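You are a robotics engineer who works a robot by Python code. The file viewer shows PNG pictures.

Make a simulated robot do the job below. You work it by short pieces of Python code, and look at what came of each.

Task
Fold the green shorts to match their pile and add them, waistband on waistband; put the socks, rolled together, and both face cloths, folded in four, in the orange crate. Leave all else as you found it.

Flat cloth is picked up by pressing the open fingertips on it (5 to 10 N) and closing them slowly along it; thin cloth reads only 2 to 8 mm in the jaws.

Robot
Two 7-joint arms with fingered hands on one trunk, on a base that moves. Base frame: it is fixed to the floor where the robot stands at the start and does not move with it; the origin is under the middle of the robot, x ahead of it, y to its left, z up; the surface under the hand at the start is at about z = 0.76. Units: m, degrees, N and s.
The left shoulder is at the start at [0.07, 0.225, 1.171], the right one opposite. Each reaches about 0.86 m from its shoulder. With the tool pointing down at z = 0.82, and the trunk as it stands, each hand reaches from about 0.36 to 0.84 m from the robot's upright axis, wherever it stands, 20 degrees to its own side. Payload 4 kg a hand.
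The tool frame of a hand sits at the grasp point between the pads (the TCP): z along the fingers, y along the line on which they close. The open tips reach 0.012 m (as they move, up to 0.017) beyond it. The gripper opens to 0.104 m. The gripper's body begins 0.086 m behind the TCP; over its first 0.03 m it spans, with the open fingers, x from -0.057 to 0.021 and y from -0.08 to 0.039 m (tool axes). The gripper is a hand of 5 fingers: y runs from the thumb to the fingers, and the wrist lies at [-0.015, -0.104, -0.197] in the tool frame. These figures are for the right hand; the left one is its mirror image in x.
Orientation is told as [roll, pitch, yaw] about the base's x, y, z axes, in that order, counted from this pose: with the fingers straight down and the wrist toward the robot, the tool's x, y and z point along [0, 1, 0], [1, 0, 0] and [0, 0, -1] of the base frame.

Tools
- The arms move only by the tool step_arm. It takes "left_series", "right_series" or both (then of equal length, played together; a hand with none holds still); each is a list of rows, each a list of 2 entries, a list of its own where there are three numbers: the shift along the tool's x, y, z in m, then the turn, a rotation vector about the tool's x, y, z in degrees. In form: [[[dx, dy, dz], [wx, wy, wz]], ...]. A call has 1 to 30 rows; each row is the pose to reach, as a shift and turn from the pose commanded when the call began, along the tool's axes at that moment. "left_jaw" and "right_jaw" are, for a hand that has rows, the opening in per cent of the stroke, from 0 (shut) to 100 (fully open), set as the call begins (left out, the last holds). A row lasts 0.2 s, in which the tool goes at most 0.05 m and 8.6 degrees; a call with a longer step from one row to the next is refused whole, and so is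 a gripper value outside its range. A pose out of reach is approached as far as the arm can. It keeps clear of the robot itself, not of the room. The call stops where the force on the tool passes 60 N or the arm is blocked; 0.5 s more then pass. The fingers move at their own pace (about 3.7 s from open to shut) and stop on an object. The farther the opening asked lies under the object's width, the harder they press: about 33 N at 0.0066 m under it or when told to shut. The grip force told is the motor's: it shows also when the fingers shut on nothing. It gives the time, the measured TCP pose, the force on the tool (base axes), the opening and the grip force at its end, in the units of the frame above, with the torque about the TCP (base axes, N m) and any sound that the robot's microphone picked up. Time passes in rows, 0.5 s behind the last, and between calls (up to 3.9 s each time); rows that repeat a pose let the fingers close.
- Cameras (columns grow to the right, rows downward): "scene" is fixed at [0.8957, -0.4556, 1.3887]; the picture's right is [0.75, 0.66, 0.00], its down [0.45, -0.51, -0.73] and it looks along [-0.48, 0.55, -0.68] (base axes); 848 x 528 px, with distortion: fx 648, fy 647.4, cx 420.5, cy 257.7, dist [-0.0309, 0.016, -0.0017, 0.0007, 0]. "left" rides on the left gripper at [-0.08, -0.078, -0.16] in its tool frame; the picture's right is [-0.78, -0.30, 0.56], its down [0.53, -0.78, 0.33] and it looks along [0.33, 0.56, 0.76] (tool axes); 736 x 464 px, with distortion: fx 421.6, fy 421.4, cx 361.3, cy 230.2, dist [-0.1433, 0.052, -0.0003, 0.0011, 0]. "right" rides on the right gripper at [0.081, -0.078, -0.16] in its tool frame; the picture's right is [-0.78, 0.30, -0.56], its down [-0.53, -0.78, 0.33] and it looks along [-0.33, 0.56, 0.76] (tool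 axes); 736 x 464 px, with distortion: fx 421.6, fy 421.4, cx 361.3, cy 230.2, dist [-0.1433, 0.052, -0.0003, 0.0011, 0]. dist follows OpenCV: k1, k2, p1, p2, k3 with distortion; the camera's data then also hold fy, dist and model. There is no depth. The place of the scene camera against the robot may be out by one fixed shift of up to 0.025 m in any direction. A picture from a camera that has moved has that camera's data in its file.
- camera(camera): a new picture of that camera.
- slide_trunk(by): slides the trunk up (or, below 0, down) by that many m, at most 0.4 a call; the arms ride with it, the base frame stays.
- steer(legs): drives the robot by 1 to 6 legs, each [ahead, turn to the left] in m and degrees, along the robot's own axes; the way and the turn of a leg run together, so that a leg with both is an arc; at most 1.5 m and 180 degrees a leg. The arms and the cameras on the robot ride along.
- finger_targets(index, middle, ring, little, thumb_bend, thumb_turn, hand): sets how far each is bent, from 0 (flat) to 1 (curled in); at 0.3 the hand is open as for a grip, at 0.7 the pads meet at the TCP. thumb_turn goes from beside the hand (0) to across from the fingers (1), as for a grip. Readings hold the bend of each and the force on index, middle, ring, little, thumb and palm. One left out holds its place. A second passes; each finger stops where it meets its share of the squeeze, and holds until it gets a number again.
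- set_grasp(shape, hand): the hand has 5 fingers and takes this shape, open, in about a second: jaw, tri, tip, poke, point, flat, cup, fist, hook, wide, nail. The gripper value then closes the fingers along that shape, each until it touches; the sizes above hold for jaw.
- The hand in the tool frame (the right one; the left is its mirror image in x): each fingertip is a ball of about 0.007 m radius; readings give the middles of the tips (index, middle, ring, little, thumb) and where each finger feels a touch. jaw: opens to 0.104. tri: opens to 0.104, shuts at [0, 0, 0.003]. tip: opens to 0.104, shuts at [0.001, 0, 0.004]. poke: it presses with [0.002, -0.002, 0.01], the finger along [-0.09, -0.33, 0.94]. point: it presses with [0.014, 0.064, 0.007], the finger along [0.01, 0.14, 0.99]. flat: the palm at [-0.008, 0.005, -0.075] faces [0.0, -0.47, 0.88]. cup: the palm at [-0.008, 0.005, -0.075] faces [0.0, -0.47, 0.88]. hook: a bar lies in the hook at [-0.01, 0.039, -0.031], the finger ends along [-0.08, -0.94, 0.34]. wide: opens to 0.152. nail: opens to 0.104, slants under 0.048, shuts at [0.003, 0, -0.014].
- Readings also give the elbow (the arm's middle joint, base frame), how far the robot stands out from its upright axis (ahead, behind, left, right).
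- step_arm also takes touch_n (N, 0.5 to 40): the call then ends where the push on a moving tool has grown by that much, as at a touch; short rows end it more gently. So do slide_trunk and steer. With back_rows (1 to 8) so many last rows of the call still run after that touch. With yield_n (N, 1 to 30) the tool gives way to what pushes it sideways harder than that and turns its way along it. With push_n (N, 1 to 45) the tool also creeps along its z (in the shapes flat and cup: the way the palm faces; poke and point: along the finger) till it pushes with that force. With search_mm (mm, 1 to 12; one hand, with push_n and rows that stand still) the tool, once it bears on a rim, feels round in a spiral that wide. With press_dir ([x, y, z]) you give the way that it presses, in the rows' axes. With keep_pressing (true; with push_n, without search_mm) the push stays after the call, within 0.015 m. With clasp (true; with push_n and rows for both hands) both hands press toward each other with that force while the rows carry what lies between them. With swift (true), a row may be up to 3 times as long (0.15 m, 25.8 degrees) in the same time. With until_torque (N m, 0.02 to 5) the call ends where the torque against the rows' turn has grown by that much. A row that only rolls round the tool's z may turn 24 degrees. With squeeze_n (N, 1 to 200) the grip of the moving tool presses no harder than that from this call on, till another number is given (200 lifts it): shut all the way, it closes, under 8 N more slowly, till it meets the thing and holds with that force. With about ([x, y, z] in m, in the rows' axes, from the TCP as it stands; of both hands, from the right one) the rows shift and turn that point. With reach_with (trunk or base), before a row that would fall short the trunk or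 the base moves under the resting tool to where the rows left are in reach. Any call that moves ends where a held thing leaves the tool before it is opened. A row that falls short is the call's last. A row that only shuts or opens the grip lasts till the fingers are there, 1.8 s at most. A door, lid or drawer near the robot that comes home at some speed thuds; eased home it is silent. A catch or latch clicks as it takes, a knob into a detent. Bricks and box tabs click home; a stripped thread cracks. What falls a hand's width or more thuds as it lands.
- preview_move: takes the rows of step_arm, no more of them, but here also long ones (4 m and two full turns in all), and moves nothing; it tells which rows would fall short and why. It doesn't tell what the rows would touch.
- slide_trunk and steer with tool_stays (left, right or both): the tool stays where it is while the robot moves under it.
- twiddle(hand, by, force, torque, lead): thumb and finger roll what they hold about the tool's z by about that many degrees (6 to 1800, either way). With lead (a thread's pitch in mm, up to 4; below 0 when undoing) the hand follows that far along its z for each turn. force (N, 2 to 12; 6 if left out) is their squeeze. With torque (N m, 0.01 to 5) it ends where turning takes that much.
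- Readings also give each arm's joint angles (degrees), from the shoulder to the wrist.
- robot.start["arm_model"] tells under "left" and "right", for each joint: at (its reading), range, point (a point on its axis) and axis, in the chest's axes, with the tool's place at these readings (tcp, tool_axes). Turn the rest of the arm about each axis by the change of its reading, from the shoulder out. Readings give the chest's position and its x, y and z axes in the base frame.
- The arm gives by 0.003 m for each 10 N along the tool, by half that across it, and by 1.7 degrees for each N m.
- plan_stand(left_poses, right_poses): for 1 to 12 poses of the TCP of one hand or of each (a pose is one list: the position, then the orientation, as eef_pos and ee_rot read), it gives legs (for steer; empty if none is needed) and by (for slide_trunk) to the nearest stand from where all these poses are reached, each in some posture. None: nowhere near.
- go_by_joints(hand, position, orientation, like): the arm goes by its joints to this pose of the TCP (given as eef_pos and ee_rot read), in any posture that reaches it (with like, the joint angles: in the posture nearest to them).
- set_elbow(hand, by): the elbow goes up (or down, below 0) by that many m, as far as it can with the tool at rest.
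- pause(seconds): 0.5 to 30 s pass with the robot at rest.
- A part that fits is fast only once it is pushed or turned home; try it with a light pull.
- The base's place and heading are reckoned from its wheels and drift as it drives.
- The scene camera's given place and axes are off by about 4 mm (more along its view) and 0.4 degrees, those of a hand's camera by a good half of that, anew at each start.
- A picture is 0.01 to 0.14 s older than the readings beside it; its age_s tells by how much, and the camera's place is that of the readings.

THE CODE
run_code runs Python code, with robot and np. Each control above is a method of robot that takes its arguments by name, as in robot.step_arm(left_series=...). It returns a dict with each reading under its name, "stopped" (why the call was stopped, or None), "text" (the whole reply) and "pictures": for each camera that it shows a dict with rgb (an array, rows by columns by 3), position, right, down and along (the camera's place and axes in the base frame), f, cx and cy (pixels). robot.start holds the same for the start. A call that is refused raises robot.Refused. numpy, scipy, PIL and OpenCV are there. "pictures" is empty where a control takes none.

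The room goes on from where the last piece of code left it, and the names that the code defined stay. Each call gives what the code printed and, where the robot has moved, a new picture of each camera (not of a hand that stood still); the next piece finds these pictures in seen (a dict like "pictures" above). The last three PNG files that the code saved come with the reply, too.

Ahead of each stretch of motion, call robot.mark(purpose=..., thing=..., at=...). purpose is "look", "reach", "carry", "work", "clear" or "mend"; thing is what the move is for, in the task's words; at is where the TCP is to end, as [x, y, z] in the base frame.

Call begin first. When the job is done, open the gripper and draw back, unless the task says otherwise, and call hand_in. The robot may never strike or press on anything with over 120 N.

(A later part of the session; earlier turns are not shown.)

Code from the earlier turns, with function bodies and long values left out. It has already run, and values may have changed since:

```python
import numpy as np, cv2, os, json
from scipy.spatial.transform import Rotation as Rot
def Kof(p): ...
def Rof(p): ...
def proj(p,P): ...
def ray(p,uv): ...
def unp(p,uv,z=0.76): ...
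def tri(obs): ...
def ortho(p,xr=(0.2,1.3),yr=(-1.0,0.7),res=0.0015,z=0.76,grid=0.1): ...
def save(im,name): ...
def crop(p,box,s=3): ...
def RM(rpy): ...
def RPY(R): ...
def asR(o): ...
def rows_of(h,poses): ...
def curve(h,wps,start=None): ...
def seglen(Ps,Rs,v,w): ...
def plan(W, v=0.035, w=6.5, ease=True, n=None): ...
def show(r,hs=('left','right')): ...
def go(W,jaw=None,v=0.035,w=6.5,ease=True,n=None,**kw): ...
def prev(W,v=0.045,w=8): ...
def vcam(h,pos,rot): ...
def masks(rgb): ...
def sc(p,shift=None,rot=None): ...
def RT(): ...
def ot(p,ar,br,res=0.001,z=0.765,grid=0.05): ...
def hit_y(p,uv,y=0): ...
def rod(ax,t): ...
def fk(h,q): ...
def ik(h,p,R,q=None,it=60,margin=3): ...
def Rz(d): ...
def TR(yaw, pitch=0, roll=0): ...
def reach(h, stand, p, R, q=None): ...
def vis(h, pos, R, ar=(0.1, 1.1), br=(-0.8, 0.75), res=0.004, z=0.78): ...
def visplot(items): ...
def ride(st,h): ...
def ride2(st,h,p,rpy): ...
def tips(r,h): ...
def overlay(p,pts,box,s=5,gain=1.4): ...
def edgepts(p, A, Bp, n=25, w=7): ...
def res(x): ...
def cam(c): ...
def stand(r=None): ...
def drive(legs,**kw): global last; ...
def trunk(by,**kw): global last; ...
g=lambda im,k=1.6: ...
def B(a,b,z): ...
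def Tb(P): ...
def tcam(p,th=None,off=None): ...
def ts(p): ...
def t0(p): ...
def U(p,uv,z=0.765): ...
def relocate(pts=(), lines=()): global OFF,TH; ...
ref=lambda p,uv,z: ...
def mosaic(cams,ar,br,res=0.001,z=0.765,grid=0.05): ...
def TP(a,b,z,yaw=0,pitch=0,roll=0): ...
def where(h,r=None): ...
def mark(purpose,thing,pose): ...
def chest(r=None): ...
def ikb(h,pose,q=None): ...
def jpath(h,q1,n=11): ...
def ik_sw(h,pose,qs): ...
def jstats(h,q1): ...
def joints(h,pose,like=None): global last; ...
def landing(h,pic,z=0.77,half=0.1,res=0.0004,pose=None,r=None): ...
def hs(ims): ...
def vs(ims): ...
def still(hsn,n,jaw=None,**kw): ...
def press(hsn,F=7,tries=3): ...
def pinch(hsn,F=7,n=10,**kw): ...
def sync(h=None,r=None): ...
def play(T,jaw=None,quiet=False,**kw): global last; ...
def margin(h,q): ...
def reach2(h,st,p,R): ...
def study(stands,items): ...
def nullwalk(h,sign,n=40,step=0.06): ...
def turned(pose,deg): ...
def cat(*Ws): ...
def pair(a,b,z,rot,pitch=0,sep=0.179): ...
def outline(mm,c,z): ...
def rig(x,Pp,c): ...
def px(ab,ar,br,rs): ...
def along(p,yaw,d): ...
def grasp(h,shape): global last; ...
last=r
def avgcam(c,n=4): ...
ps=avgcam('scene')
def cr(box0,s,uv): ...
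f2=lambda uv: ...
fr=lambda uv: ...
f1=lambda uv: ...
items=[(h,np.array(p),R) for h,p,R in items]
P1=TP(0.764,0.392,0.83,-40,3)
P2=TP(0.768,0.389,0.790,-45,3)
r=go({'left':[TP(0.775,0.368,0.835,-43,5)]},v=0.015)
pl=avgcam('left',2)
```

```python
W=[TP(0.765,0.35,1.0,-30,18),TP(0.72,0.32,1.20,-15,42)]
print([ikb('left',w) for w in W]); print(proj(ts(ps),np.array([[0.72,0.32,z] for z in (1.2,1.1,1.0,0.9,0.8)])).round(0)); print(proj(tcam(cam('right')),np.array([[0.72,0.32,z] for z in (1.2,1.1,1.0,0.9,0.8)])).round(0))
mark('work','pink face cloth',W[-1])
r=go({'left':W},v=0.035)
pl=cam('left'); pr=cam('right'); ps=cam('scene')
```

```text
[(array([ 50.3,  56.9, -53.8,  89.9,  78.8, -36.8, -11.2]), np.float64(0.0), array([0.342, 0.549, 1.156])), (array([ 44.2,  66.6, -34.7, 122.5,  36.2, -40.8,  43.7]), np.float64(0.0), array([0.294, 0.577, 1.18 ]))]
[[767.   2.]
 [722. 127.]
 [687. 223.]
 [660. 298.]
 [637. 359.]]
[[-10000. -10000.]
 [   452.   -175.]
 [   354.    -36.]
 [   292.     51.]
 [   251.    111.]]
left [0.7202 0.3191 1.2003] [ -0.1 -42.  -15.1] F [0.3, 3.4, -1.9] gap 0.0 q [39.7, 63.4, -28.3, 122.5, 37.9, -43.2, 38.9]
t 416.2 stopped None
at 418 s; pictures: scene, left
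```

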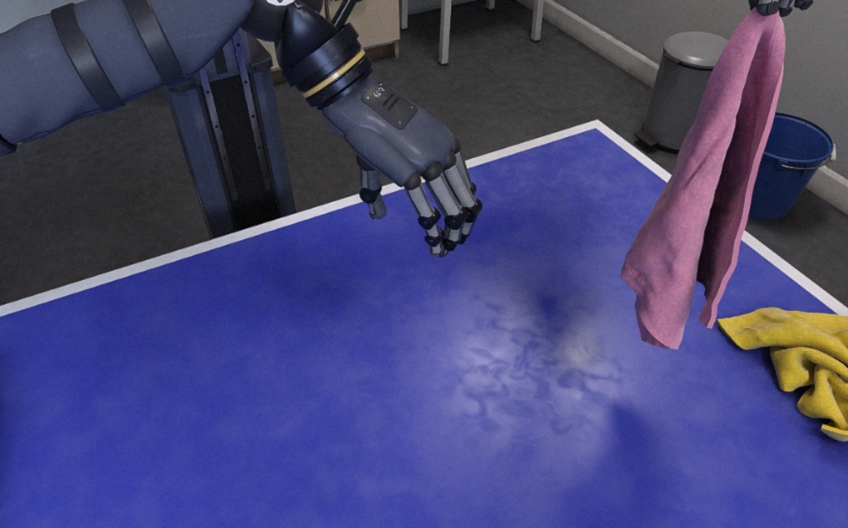

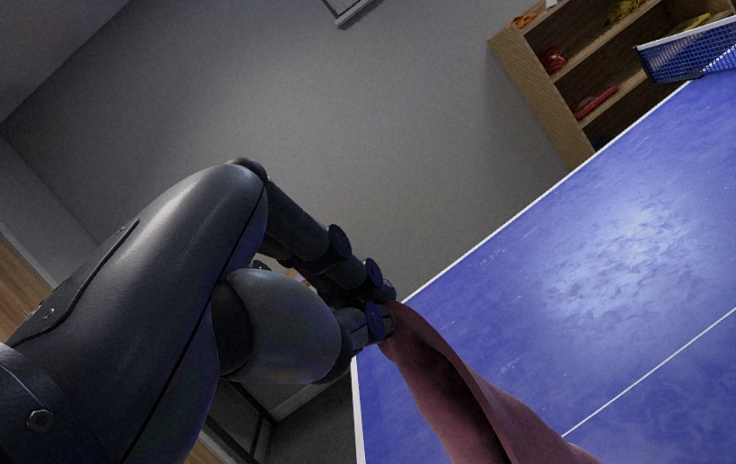

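```python
pr=avgcam('right',2); ps=avgcam('scene',3)
save(crop(ps,(590,0,830,380),3),'s'); save(crop(pr,(180,0,480,200),3),'r')
```

```text
at 421 s; pictures: s.png, r.png
```

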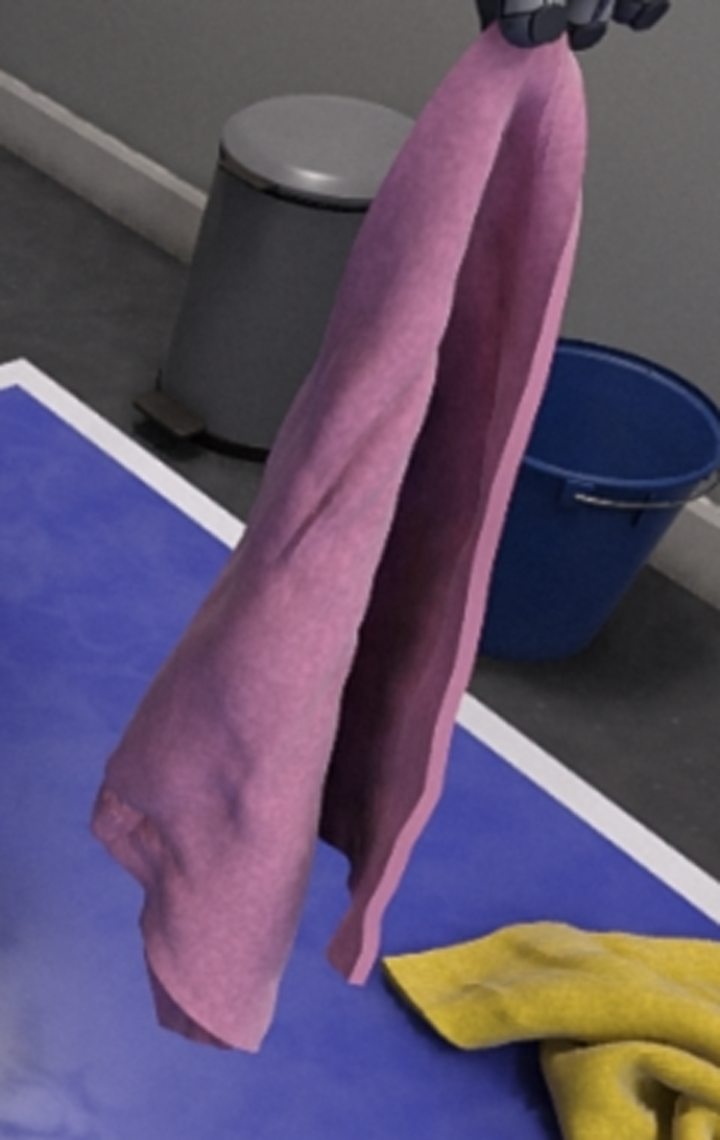

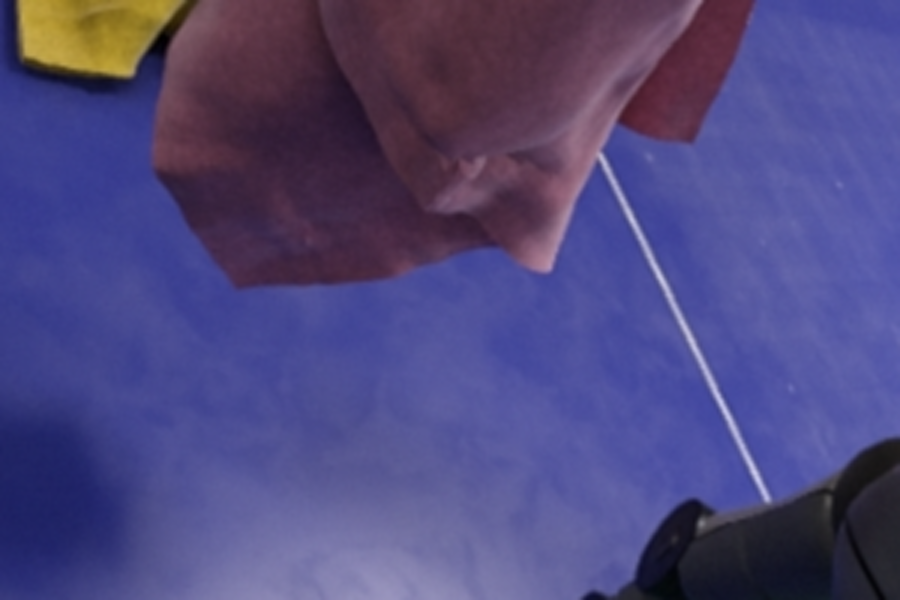

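```python
S_=ts(ps); R_=tcam(pr)
fs=lambda uv: cr((590,0),3,uv); fr=lambda uv: cr((180,0),3,uv)
top=where('left')[0]
for nm,a_,b_ in [('far corner',(362,982),(693,140)),('right corner',(93,825),(425,208)),('right corner b',(105,790),(440,160)),('fold tip',(260,1050),(548,270)),('opp?',(160,1025),(237,288))]:
    X,e=tri([(S_,fs(a_)),(R_,fr(b_))]); print(nm,X.round(3),e,np.linalg.norm(X-top).round(3))
save(g(crop(pr,(290,20,400,100),9),1.5),'r'); save(crop(ps,(610,240,700,360),8),'s')
```

```text
far corner [0.801 0.284 0.958] [0.0007, 0.0007] 0.257
right corner [0.704 0.272 0.941] [0.0006, 0.0006] 0.264
right corner b [0.702 0.275 0.954] [0.0003, 0.0003] 0.251
fold tip [0.781 0.279 0.904] [0.0046, 0.0046] 0.305
opp? [0.718 0.322 0.827] [0.0001, 0.0001] 0.373
at 421 s; pictures: r.png, s.png
```

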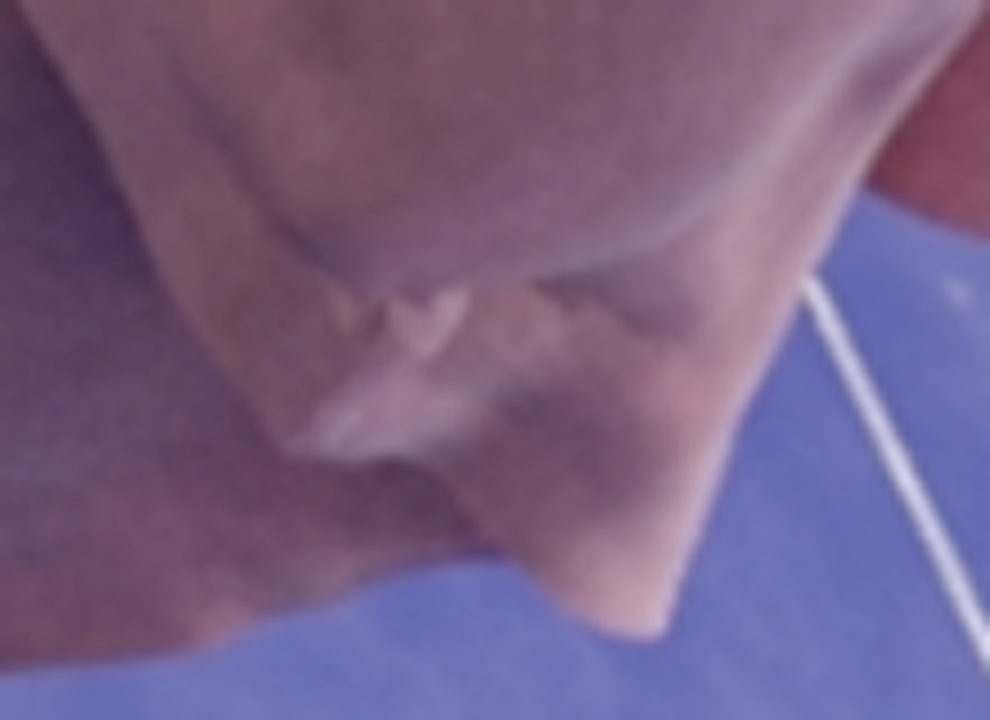

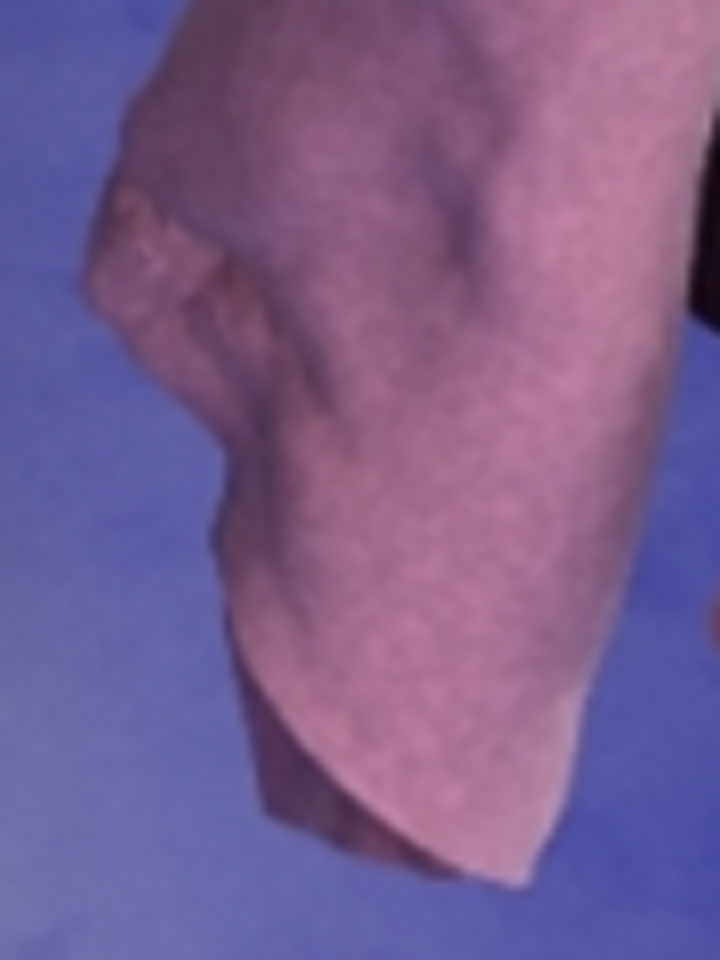

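```python
def ZP(pos,az,el,tw=0,h='right'):
    # sideways hand: fingers along azimuth az, el degrees below level; closing line level (index uppermost)
    az_,el_=np.radians([az,el]); z=np.array([np.cos(el_)*np.cos(az_),np.cos(el_)*np.sin(az_),-np.sin(el_)])
    y=np.array([np.sin(az_),-np.cos(az_),0])*(1 if h=='right' else -1); x=np.cross(y,z)
    R=np.c_[x,y,z]@Rot.from_euler('z',tw,degrees=True).as_matrix()
    return (B(*pos),RT()@R)
for yl,az in ((20,45),(30,55),(40,65)):
    print(yl,ikb('left',TP(0.68,0.18,1.20,yl,42)),ikb('left',TP(0.68,0.18,1.20,yl,30)))
    for el in (20,35):
        print('  ',az,el,ikb('right',ZP((0.71,0.14,0.955),az,el)),ikb('right',ZP((0.65,0.06,0.99),az,el)))
print(ikb('left',TP(0.72,0.25,1.08,-8,20)),ikb('right',TP(0.72,0.0,1.08,8,20)))
```

```text
20 (array([ 103.5,   28.4, -102. ,  127.7,   23. , -111.4,  107.1]), np.float64(0.0), array([0.483, 0.427, 1.336])) (array([  99.7,   30.9,  -90.3,  124.1,   34.1, -108.4,   99. ]), np.float64(0.0), array([0.48, 0.44, 1.32]))
   45 20 (array([  3.4, -11.8, -32.8,  95.1, -52.1, -41. , 121.8]), np.float64(0.0), array([ 0.251, -0.096,  0.951])) (array([ -9.2,  -4.8, -29.3, 118.4, -39.9, -43.6, 106.9]), np.float64(0.0), array([ 0.182, -0.14 ,  0.944]))
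   45 35 (array([ 14.4,  -6.6, -41.9,  97. , -38. , -65.3, 112.6]), np.float64(0.0), array([ 0.312, -0.12 ,  0.958])) (array([  3.2,   1.1, -37.7, 120.6, -33.7, -70.7, 102.1]), np.float64(0.0), array([ 0.253, -0.169,  0.942]))
30 (array([ 123. ,   14.5, -120.5,  121.8,   46.4, -108. ,  129.9]), np.float64(0.0), array([0.472, 0.353, 1.438])) (array([ 115.7,   22.6, -106.9,  118.9,   49.4, -107.2,  116.9]), np.float64(0.0), array([0.476, 0.397, 1.4  ]))
   55 20 (array([  3.4,  -9.3, -28.5,  97.5, -31.4, -33.7, 102.4]), np.float64(0.0), array([ 0.253, -0.111,  0.948])) (array([ -7.9,  -0.8, -24.8, 119.8, -18.4, -39.8,  91. ]), np.float64(0.0), array([ 0.191, -0.164,  0.941]))
   55 35 (array([ 14. ,  -3.2, -38.6,  99.8, -26. , -58.3, 101.4]), np.float64(0.0), array([ 0.313, -0.141,  0.955])) (array([  3.2,   4.9, -33.3, 122.5, -19.7, -64.9,  92.4]), np.float64(0.0), array([ 0.255, -0.191,  0.942]))
40 (array([ 126.2,    6.5, -123.8,  114.6,   58.9, -109.5,  136. ]), np.float64(0.0), array([0.47 , 0.307, 1.456])) (array([ 125.2,   13.3, -117.2,  112.6,   63.7, -104.6,  128.1]), np.float64(0.0), array([0.466, 0.345, 1.45 ]))
   65 20 (array([  6.1,  -4.5, -26.8,  97.9,  -7.2, -31.3,  83.6]), np.float64(0.0), array([ 0.27 , -0.139,  0.946])) (array([ -5. ,   4.2, -21.5, 119.3,   3.7, -38.9,  76.3]), np.float64(0.0), array([ 0.21 , -0.193,  0.94 ]))
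   65 35 (array([ 14.9,   0.1, -35.5, 100.6, -11.3, -52.9,  88.8]), np.float64(0.0), array([ 0.319, -0.16 ,  0.956])) (array([  4.3,   8.5, -28.9, 122.5,  -4. , -60.6,  81.7]), np.float64(0.0), array([ 0.263, -0.213,  0.945]))
(array([ 50.5,  48.2, -49.1, 118.3,  30.2, -68.9,  47.7]), np.float64(0.0), array([0.373, 0.518, 1.133])) (array([ 44.4,  21.7, -44.3, 117.2,   9.1, -89.7,  45.5]), np.float64(0.0), array([ 0.452, -0.274,  1.057]))
at 421 s; pictures: none, as the robot has not moved
```

```python
PL=TP(0.77,0.11,1.19,-3,42)
print(ikb('left',PL))
cn=np.array([0.77,0.11,1.19])+Rz(12)@(np.array([0.704,0.272,0.941])-top); print(cn)
for az,el in ((20,30),(28,30),(35,30)):
    zd=np.array([np.cos(np.radians(el))*np.cos(np.radians(az)),np.cos(np.radians(el))*np.sin(np.radians(az)),-np.sin(np.radians(el))])
    print(az,ikb('right',ZP(cn+[0.015,0.003,0.015],az,el)),ikb('right',ZP(cn+[0.015,0.003,0.015]-0.085*zd,az,el)))
az,el=28,30
zd=np.array([np.cos(np.radians(el))*np.cos(np.radians(az)),np.cos(np.radians(el))*np.sin(np.radians(az)),-np.sin(np.radians(el))])
PR=ZP(cn+[0.015,0.003,0.015]-0.085*zd,az,el); print(Tb(PR[0]))
def simq(W,v=0.035,w=6.5):
    T=plan(W,v,w)
    for h in T:
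        q=np.array(last[h+'_joint angles'])
        for i,ps_ in enumerate(T[h]):
            q,e=ik_sw(h,ps_,q)
            if i%3==0 or i==len(T[h])-1: print(h,i,Tb(ps_[0]).round(3),q.round(0),round(e,4))
simq({'left':[PL],'right':[PR]})
r=prev({'left':[PL],'right':[PR]})
```

```text
(array([ 63.6,  24.2, -60.3, 112.6,   0.5, -79.3,  61.8]), np.float64(0.0), array([0.472, 0.406, 1.142]))
[0.7639 0.0606 0.9307]
20 (array([ 19.7, -11.7, -34.5,  81.7, -55.9, -70.1, 134.4]), np.float64(0.0), array([ 0.339, -0.092,  0.974])) (array([ 10.5,  -8.1, -37.8, 103.2, -55.9, -78.2, 124.9]), np.float64(0.0), array([ 0.291, -0.113,  0.954]))
28 (array([ 17.2,  -9.1, -32.2,  86.6, -50.1, -62.4, 126.4]), np.float64(0.0), array([ 0.328, -0.108,  0.966])) (array([  8.4,  -4.7, -34. , 108. , -47.6, -70.5, 117.3]), np.float64(0.0), array([ 0.282, -0.135,  0.948]))
35 (array([ 15.6,  -7. , -29.8,  89.9, -43.1, -56. , 118.4]), np.float64(0.0), array([ 0.321, -0.121,  0.961])) (array([  7.3,  -1.9, -30. , 110.8, -38.4, -64.3, 109.7]), np.float64(0.0), array([ 0.277, -0.152,  0.946]))
[0.714  0.029  0.9882]
left 0 [0.721 0.315 1.2  ] [ 40.  62. -29. 123.  37. -44.  39.] 0.0
left 3 [0.729 0.283 1.199] [ 43.  55. -31. 124.  29. -52.  42.] 0.0
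left 6 [0.737 0.249 1.197] [ 46.  47. -34. 124.  22. -60.  44.] 0.0
left 9 [0.745 0.215 1.195] [ 48.  39. -38. 123.  15. -66.  45.] 0.0
left 12 [0.753 0.18  1.193] [ 50.  32. -42. 120.   8. -71.  47.] 0.0
left 15 [0.762 0.146 1.192] [ 52.  25. -46. 117.   2. -76.  48.] 0.0
left 18 [0.769 0.114 1.19 ] [ 54.  19. -49. 113.  -4. -79.  50.] 0.0
left 19 [0.77 0.11 1.19] [ 54.  18. -49. 113.  -4. -79.  50.] 0.0
right 0 [0.604 0.1   1.   ] [ 66.  25. -79. 116.  41. -75.  53.] 0.0
right 3 [0.621 0.089 0.998] [ 60.  29. -76. 119.  29. -74.  67.] 0.0
right 6 [0.639 0.077 0.996] [ 52.  31. -73. 121.  15. -74.  83.] 0.0
right 9 [0.658 0.065 0.994] [ 44.  30. -69. 121.   1. -77.  99.] 0.0
right 12 [0.676 0.053 0.992] [ 37.  27. -66. 119. -12. -81. 114.] 0.0
right 15 [0.695 0.041 0.99 ] [ 32.  22. -63. 114. -23. -85. 127.] 0.0
right 18 [0.712 0.03  0.988] [ 29.  16. -60. 109. -30. -89. 139.] 0.0
right 19 [0.714 0.029 0.988] [ 29.  15. -59. 108. -31. -90. 141.] 0.0
every row is in reach
left fingertips at the last pose, as now bent (base frame): [[0.786, -0.16, 1.19], [0.787, -0.144, 1.188], [0.789, -0.124, 1.189], [0.789, -0.108, 1.2], [0.778, -0.151, 1.184]]
right fingertips at the last pose, as now bent (base frame): [[0.711, -0.243, 0.991], [0.703, -0.244, 0.976], [0.691, -0.246, 0.964], [0.673, -0.251, 0.957], [0.696, -0.171, 0.986]]
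at 421 s; pictures: scene
```

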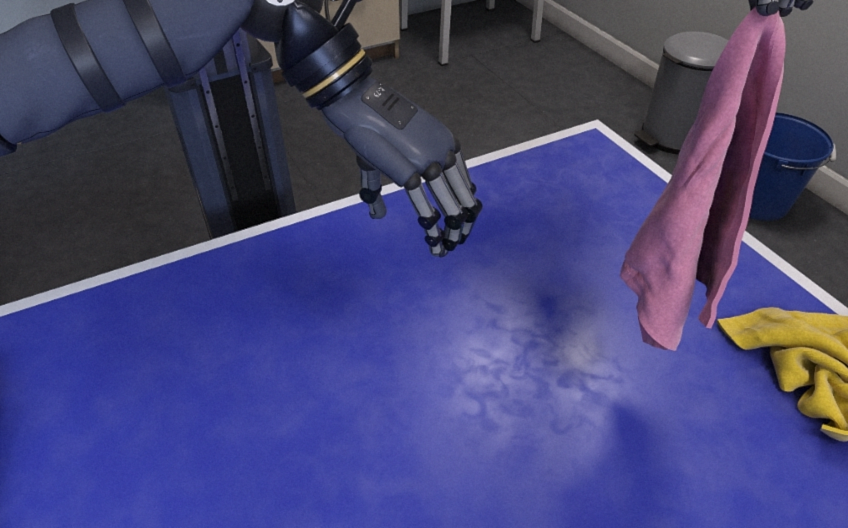

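```python
mark('reach','pink face cloth',ZP(cn+[0.015,0.003,0.015],az,el))
r=go({'left':[PL],'right':[PR]},jaw={'right':42},w=7.5)
ps=avgcam('scene',3); pr=avgcam('right',2)
```

```text
left [0.7703 0.1101 1.1888] [  0.5 -42.   -3.3] F [0.8, 5.4, -1.6] gap 0.0 q [53.8, 17.8, -48.9, 112.5, -4.5, -78.8, 49.7]
right [0.7137 0.0287 0.9871] [ 59.9   0.1 -62.1] F [-0.7, -2.8, 3.6] gap 0.0416 q [28.5, 14.9, -58.5, 107.9, -31.3, -89.6, 140.5]
t 424.8 stopped None
at 428 s; pictures: scene, right, left
```

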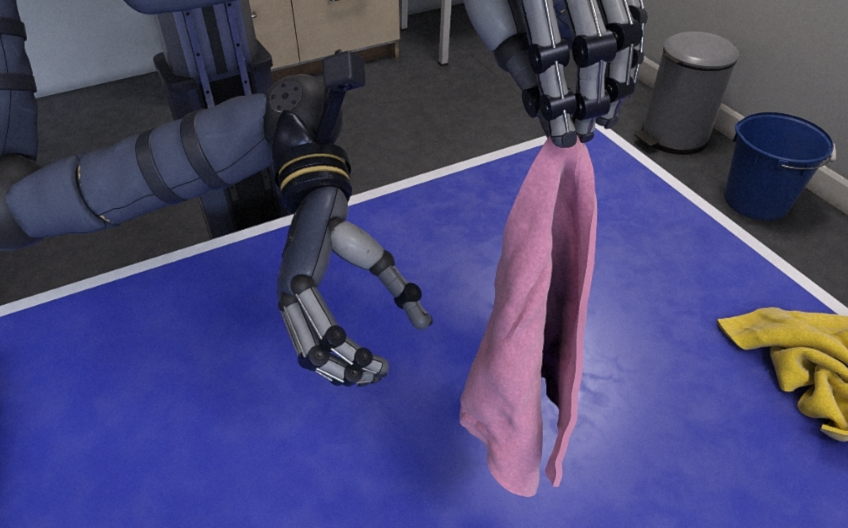

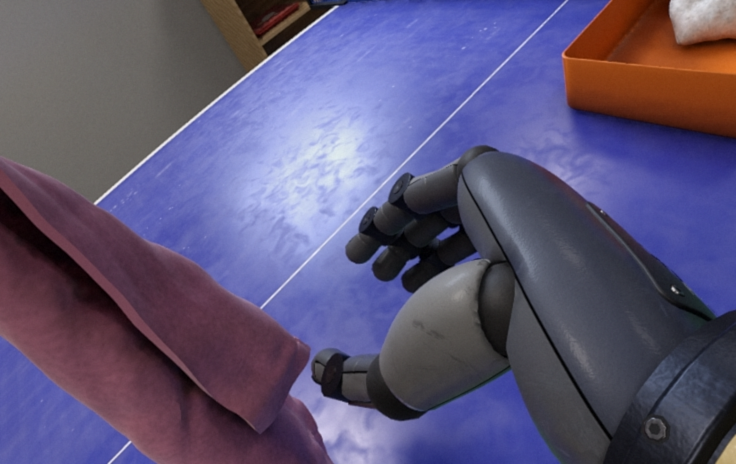

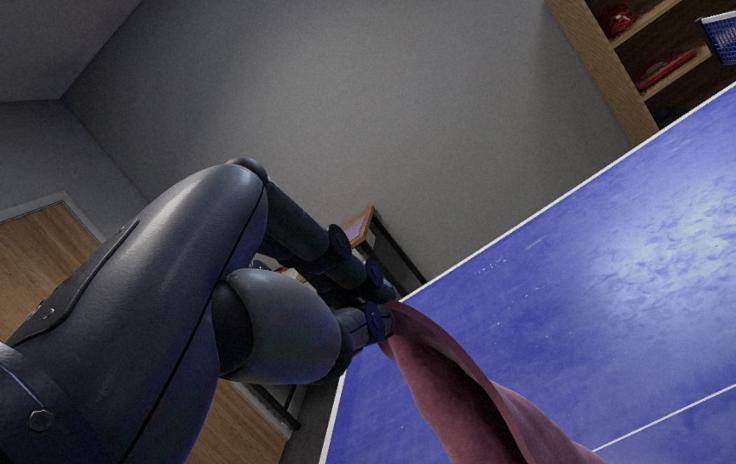

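```python
R2=tcam(pr); S2=ts(ps)
save(g(crop(pr,(130,250,380,464),4),1.4),'r'); save(crop(ps,(440,330,600,510),6),'s')
top2=where('left')[0]
print('kink',tri([(R2,(308,348)),(S2,(461,418))]))
for uv in [(260,432),(190,370),(100,268),(0,175)]:
    d=ray(R2,uv)[0]; o=R2['position']
    print(uv,[( (o+d*t).round(3).tolist(), round(np.linalg.norm(o+d*t-top2),3), proj(S2,(o+d*t)[None])[0].round(0).tolist()) for t in (0.24,0.26,0.28,0.30)])
```

```text
kink (array([0.7655, 0.06  , 0.9317]), [0.0021, 0.0021])
(260, 432) [([0.733, 0.106, 0.951], np.float64(0.241), [488.0, 354.0]), ([0.745, 0.11, 0.936], np.float64(0.254), [498.0, 373.0]), ([0.757, 0.114, 0.92], np.float64(0.269), [509.0, 392.0]), ([0.768, 0.119, 0.905], np.float64(0.284), [519.0, 411.0])]
(190, 370) [([0.768, 0.108, 0.985], np.float64(0.204), [517.0, 358.0]), ([0.783, 0.112, 0.972], np.float64(0.217), [531.0, 380.0]), ([0.797, 0.117, 0.959], np.float64(0.231), [545.0, 401.0]), ([0.812, 0.122, 0.947], np.float64(0.246), [559.0, 423.0])]
(100, 268) [([0.806, 0.101, 1.042], np.float64(0.151), [549.0, 349.0]), ([0.824, 0.105, 1.034], np.float64(0.163), [569.0, 373.0]), ([0.842, 0.11, 1.026], np.float64(0.177), [588.0, 398.0]), ([0.86, 0.114, 1.019], np.float64(0.192), [609.0, 424.0])]
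(0, 175) [([0.823, 0.099, 1.1], np.float64(0.104), [577.0, 309.0]), ([0.843, 0.103, 1.097], np.float64(0.117), [603.0, 333.0]), ([0.862, 0.107, 1.094], np.float64(0.132), [630.0, 358.0]), ([0.881, 0.111, 1.091], np.float64(0.148), [658.0, 384.0])]
at 428 s; pictures: r.png, s.png
```

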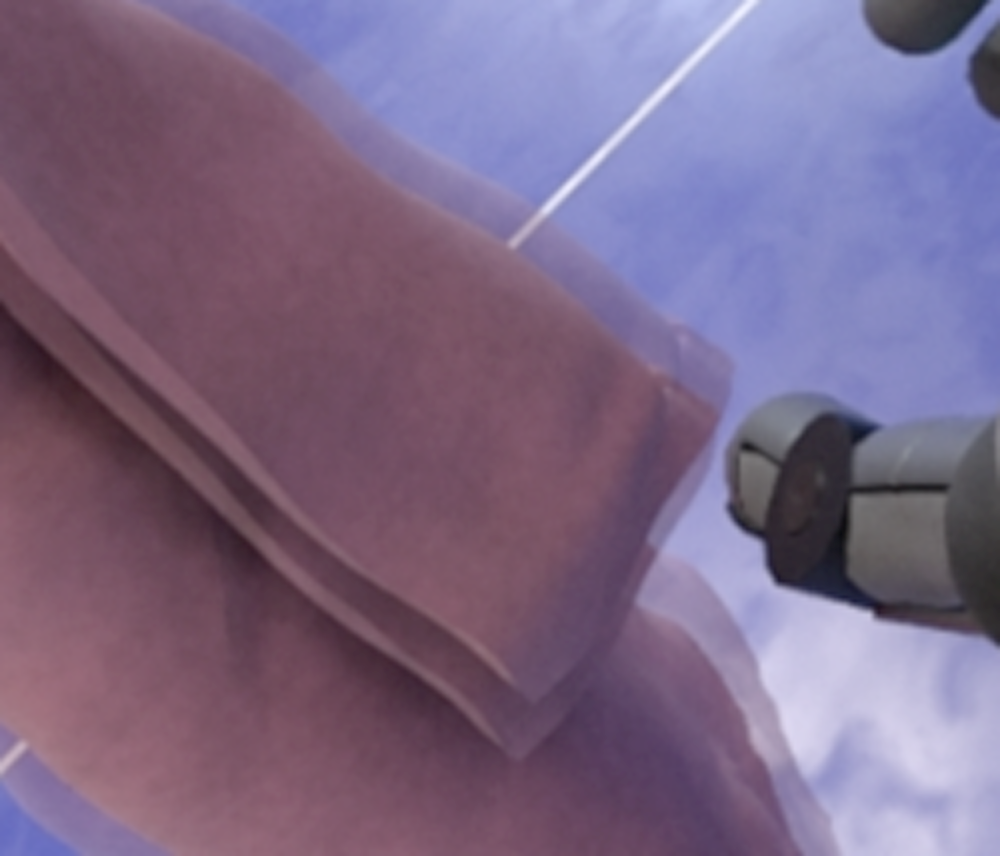

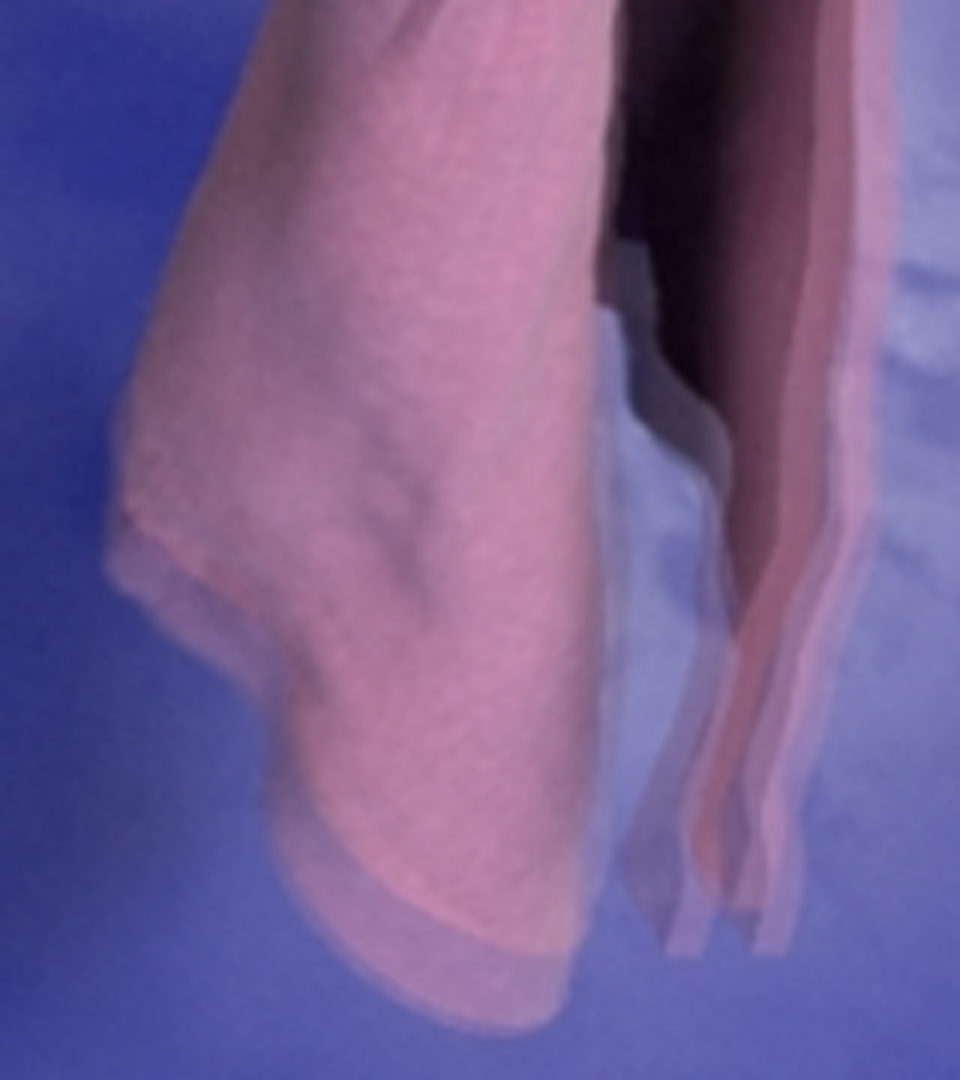

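```python
pr=cam('right'); ps=cam('scene'); pl=cam('left'); print(pr.get('age_s'))
R2=tcam(pr); S2=ts(ps)
save(g(crop(pr,(0,130,380,464),3),1.5),'r'); save(crop(ps,(440,120,620,510),3),'s')
save(g(crop(R_,(200,0,440,110),4),1.5),'r0')
```

```text
0.033
at 434 s; pictures: r.png, s.png, r0.png
```

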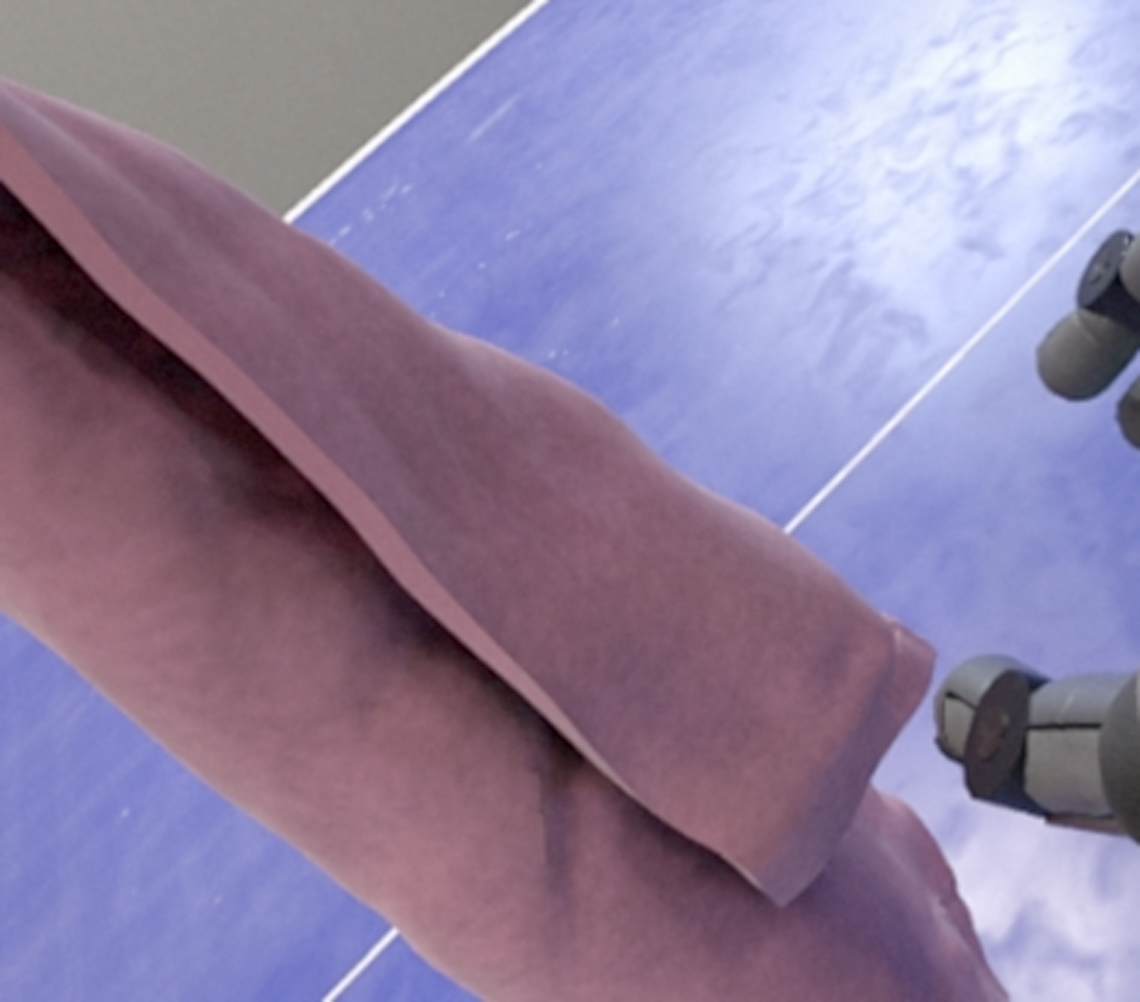

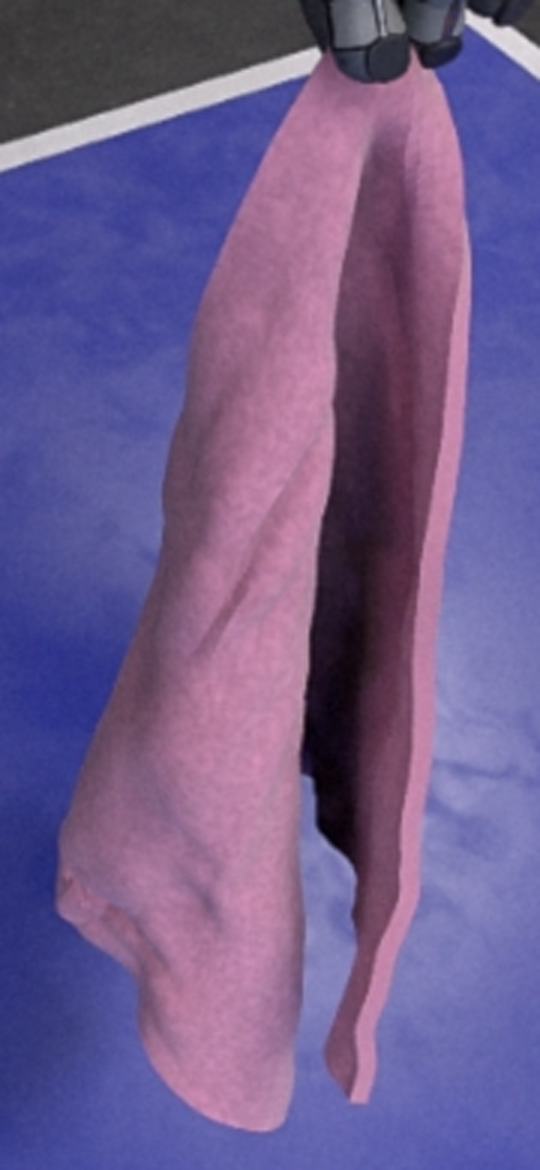

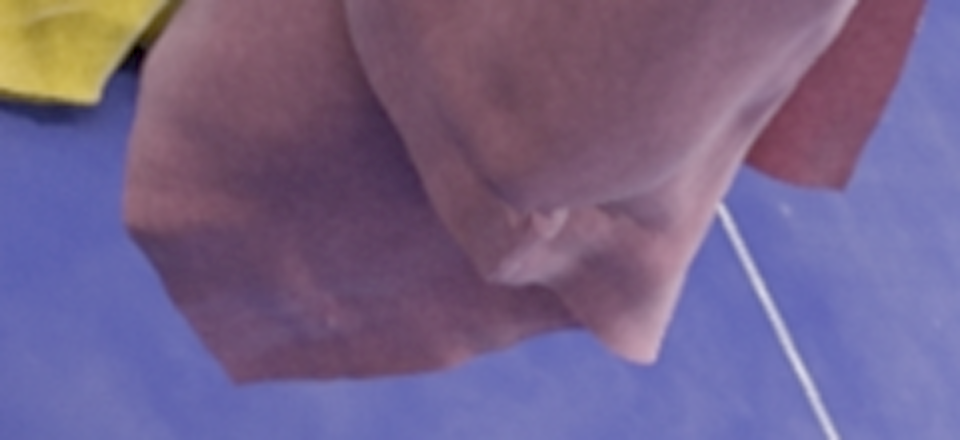

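```python
def moved(c,t0,t1,ang):
    q=dict(c); Z=Rz(ang); q['position']=t1+Z@(c['position']-t0)
    for k in ('right','down','along'): q[k]=Z@c[k]
    return q
R0m=moved(R_,top,top2,11.8); S0m=moved(S_,top,top2,11.8)
f0=lambda uv: cr((200,0),4,uv); f2=lambda uv: cr((0,130),3,uv); fs2=lambda uv: cr((440,120),3,uv)
print('kink',tri([(R2,f2((935,655))),(S2,fs2((60,910))),(R0m,f0((500,280)))]))
def epi(c0,uv,c1,ts_):
    d=ray(c0,uv)[0]; o=c0['position']; X=np.array([o+d*t for t in ts_]); return X,proj(c1,X)
X,uv=epi(R2,f2((780,905)),R0m,np.arange(0.22,0.30,0.01))
for x,u in zip(X,uv): print(x.round(3),((u-[200,0])*4).round(0),np.linalg.norm(x-top2).round(3))
print('near fold low')
X,uv=epi(R0m,f0((125,225)),S2,np.arange(0.30,0.42,0.02))
for x,u in zip(X,uv): print(x.round(3),((u-[440,120])*3).round(0),np.linalg.norm(x-top2).round(3), ((proj(R2,x[None])[0]-[0,130])*3).round(0))
print('far corner',tri([(S2,fs2((360,1102))),(R0m,f0((845,190)))]))
print('fold tip',tri([(S2,fs2((280,1128))),(R0m,f0((650,362)))]))
```

```text
kink (array([0.7668, 0.0588, 0.9286]), [0.0024, 0.0015, 0.0011])
[0.721 0.101 0.967] [333. -92.] 0.227
[0.727 0.103 0.959] [342. -59.] 0.234
[0.733 0.105 0.951] [350. -27.] 0.24
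[0.739 0.108 0.944] [358.   2.] 0.247
[0.745 0.11  0.936] [365.  30.] 0.254
[0.751 0.112 0.928] [373.  56.] 0.261
[0.757 0.114 0.92 ] [379.  80.] 0.269
[0.763 0.117 0.913] [386. 104.] 0.276
near fold low
[0.688 0.051 0.936] [-105.  693.] 0.272 [1197.  857.]
[0.695 0.063 0.922] [-56. 723.] 0.281 [1150.  913.]
[0.701 0.076 0.908] [ -8. 753.] 0.291 [1108.  963.]
[0.708 0.088 0.894] [ 38. 781.] 0.302 [1070. 1008.]
[0.715 0.101 0.88 ] [ 83. 808.] 0.314 [1036. 1048.]
[0.721 0.113 0.866] [127. 835.] 0.327 [1005. 1084.]
far corner (array([0.8557, 0.0903, 0.9472]), [0.0005, 0.0005])
fold tip (array([0.8358, 0.0844, 0.8928]), [0.0064, 0.0064])
at 434 s; pictures: none, as the robot has not moved
```

```python
def ZT(thumb,az,el,h='right',ty=None):
    p,R=ZP((0,0,0),az,el,h=h); t=np.array(last[h+'_fingertips'][4],float)
    if ty is not None: t[1]=ty
    return (B(*thumb)-R@t,R)
def curve_tri(c0,uv0,c1,uv1):
    # points uv0 in c0 against the polyline uv1 in c1
    uv1=np.array(uv1,float); D=np.concatenate([np.linspace(uv1[i],uv1[i+1],30) for i in range(len(uv1)-1)]); out=[]
    for u in uv0:
        X,uv=epi(c0,u,c1,np.arange(0.08,0.6,0.0005)); d=np.linalg.norm(uv[:,None]-D[None],axis=2).min(1); i=d.argmin(); out.append(np.r_[X[i],d[i]])
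    return np.array(out)
edgeR=[f2(u) for u in [(5,160),(110,280),(230,385),(350,505),(420,595),(520,695),(620,785),(720,852),(780,905)]]
L2=tcam(pl)
print(curve_tri(R2,edgeR,L2,[(400,305),(440,335),(470,365),(500,410),(530,463)]).round(3))
P=ZT((0.722,0.116,0.995),20,30); print(Tb(P[0]),ik_sw('right',P,last['right_joint angles']))
r=go({'right':[P]},v=0.02)
pr=cam('right'); R3=tcam(pr); save(g(crop(pr,(60,60,520,464),2.5),1.5),'r')
```

```text
[[  0.768   0.09    1.107   3.92 ]
 [  0.796   0.1     1.081   1.36 ]
 [  0.843   0.113   1.04    3.72 ]
 [  0.941   0.144   0.952   3.21 ]
 [  0.85    0.128   0.972   0.927]
 [  0.968   0.172   0.839   2.729]
 [  1.009   0.196   0.732  32.74 ]
 [  0.973   0.187   0.695  79.154]
 [  0.947   0.185   0.673 113.949]]
[0.7296 0.0864 0.9969] (array([ 33.1057,   0.2068, -59.8074,  93.3526, -37.4008, -96.8393, 143.3843]), np.float64(4.621772177499232e-16))
right [0.7302 0.0865 0.9994] [ 59.8  -0.1 -70.3] F [-0.5, -4.5, 1.9] gap 0.0416 q [33.5, 0.0, -59.7, 93.4, -37.2, -97.5, 143.0]
t 435.9 stopped None
at 436 s; pictures: scene, right, r.png
```

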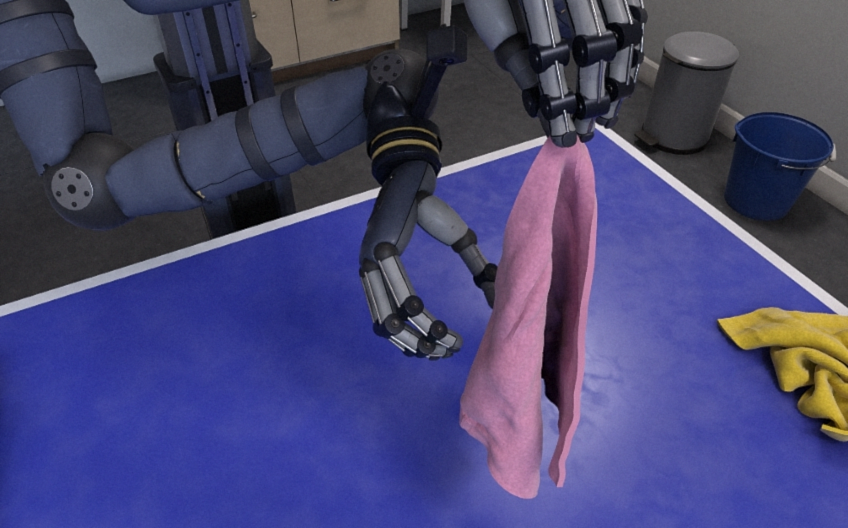

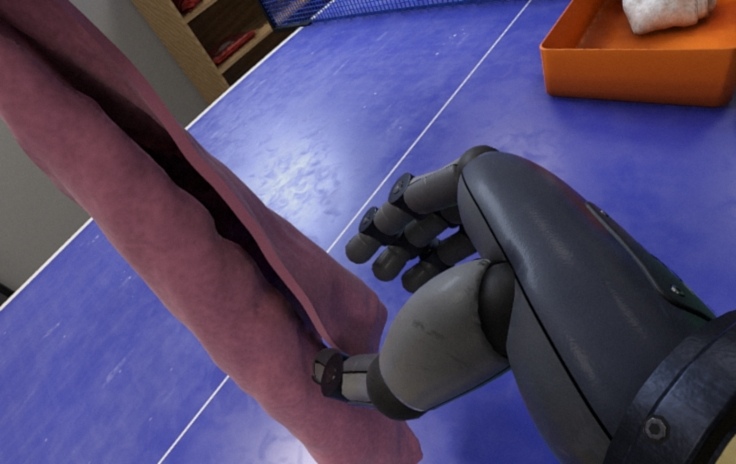

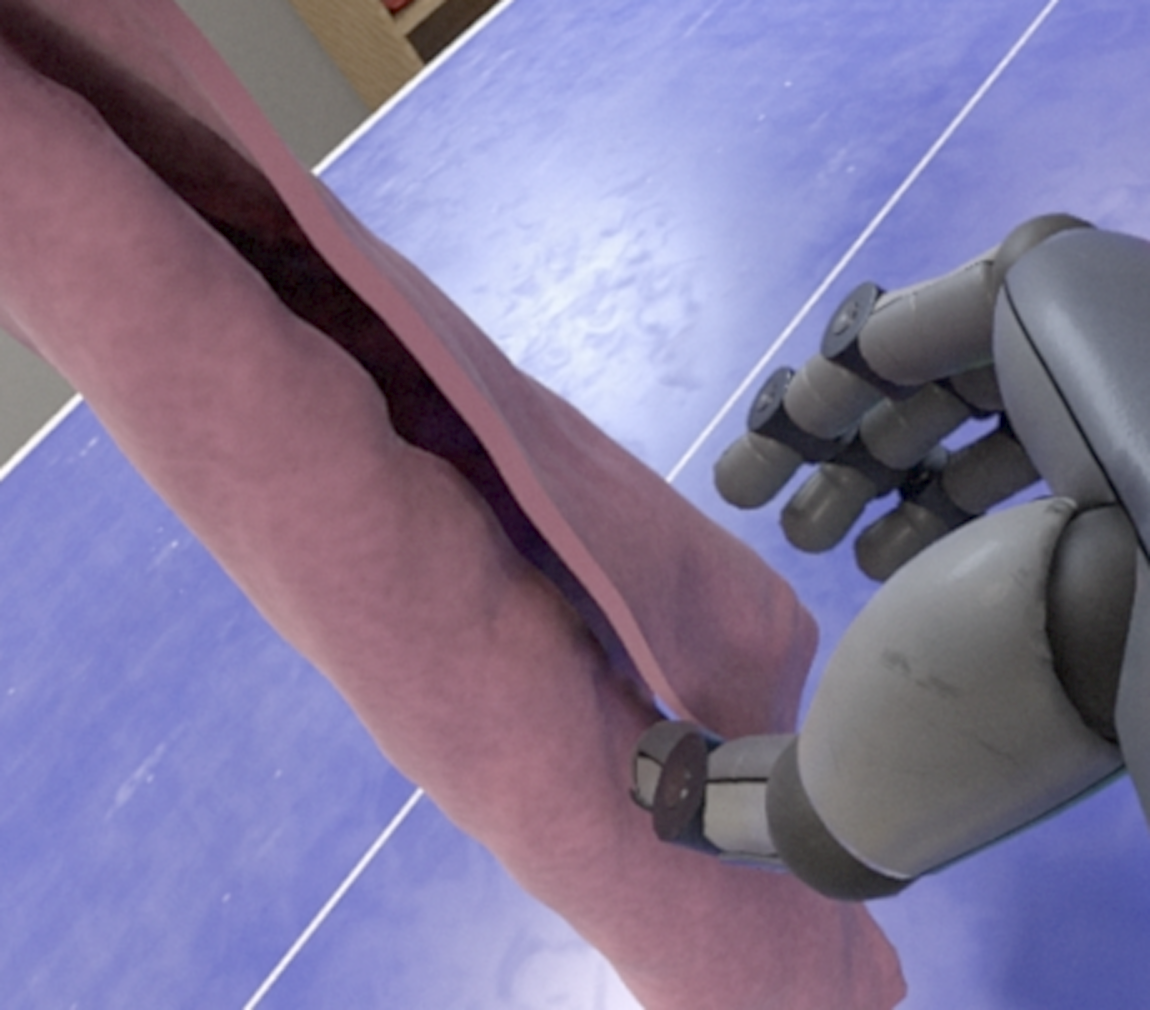

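```python
f3=lambda uv: cr((60,60),2.5,uv)
edge3=[f3(u) for u in [(185,0),(240,90),(325,230),(405,320),(480,415),(545,515),(610,600),(660,690),(700,730)]]
E=curve_tri(R2,edgeR,R3,edge3); print(E.round(3)); print(R2['position'],R3['position'])
print(Tb(tips(last,'right')).round(3))
```

```text
[[ 0.757  0.088  1.109  0.973]
 [ 0.755  0.091  1.093  0.281]
 [ 0.751  0.091  1.075  0.775]
 [ 0.747  0.093  1.055  0.572]
 [ 0.743  0.097  1.04   0.645]
 [ 0.739  0.099  1.02   0.744]
 [ 0.741  0.104  0.992  0.28 ]
 [ 0.74   0.105  0.965 12.419]
 [ 0.738  0.107  0.946 37.084]]
[0.591  0.0522 1.1372] [0.6118 0.1276 1.1492]
[[0.746 0.062 1.002]
 [0.738 0.059 0.987]
 [0.727 0.055 0.976]
 [0.71  0.047 0.969]
 [0.723 0.116 0.997]]
at 436 s; pictures: none, as the robot has not moved
```

```python
P=ZT((0.757,0.113,0.985),20,30)
r=go({'right':[ZT((0.742,0.116,0.994),20,30),P]},v=0.012,ease=False)
pr=cam('right'); R4=tcam(pr); save(g(crop(pr,(160,160,480,464),3.5),1.5),'r')
```

```text
right [0.7658 0.0836 0.9864] [ 60.2   0.3 -69.7] F [-1.6, -5.3, 2.5] gap 0.0416 q [35.8, 0.1, -58.2, 86.6, -34.9, -91.2, 145.3]
t 437.1 stopped None
at 438 s; pictures: scene, right, r.png
```

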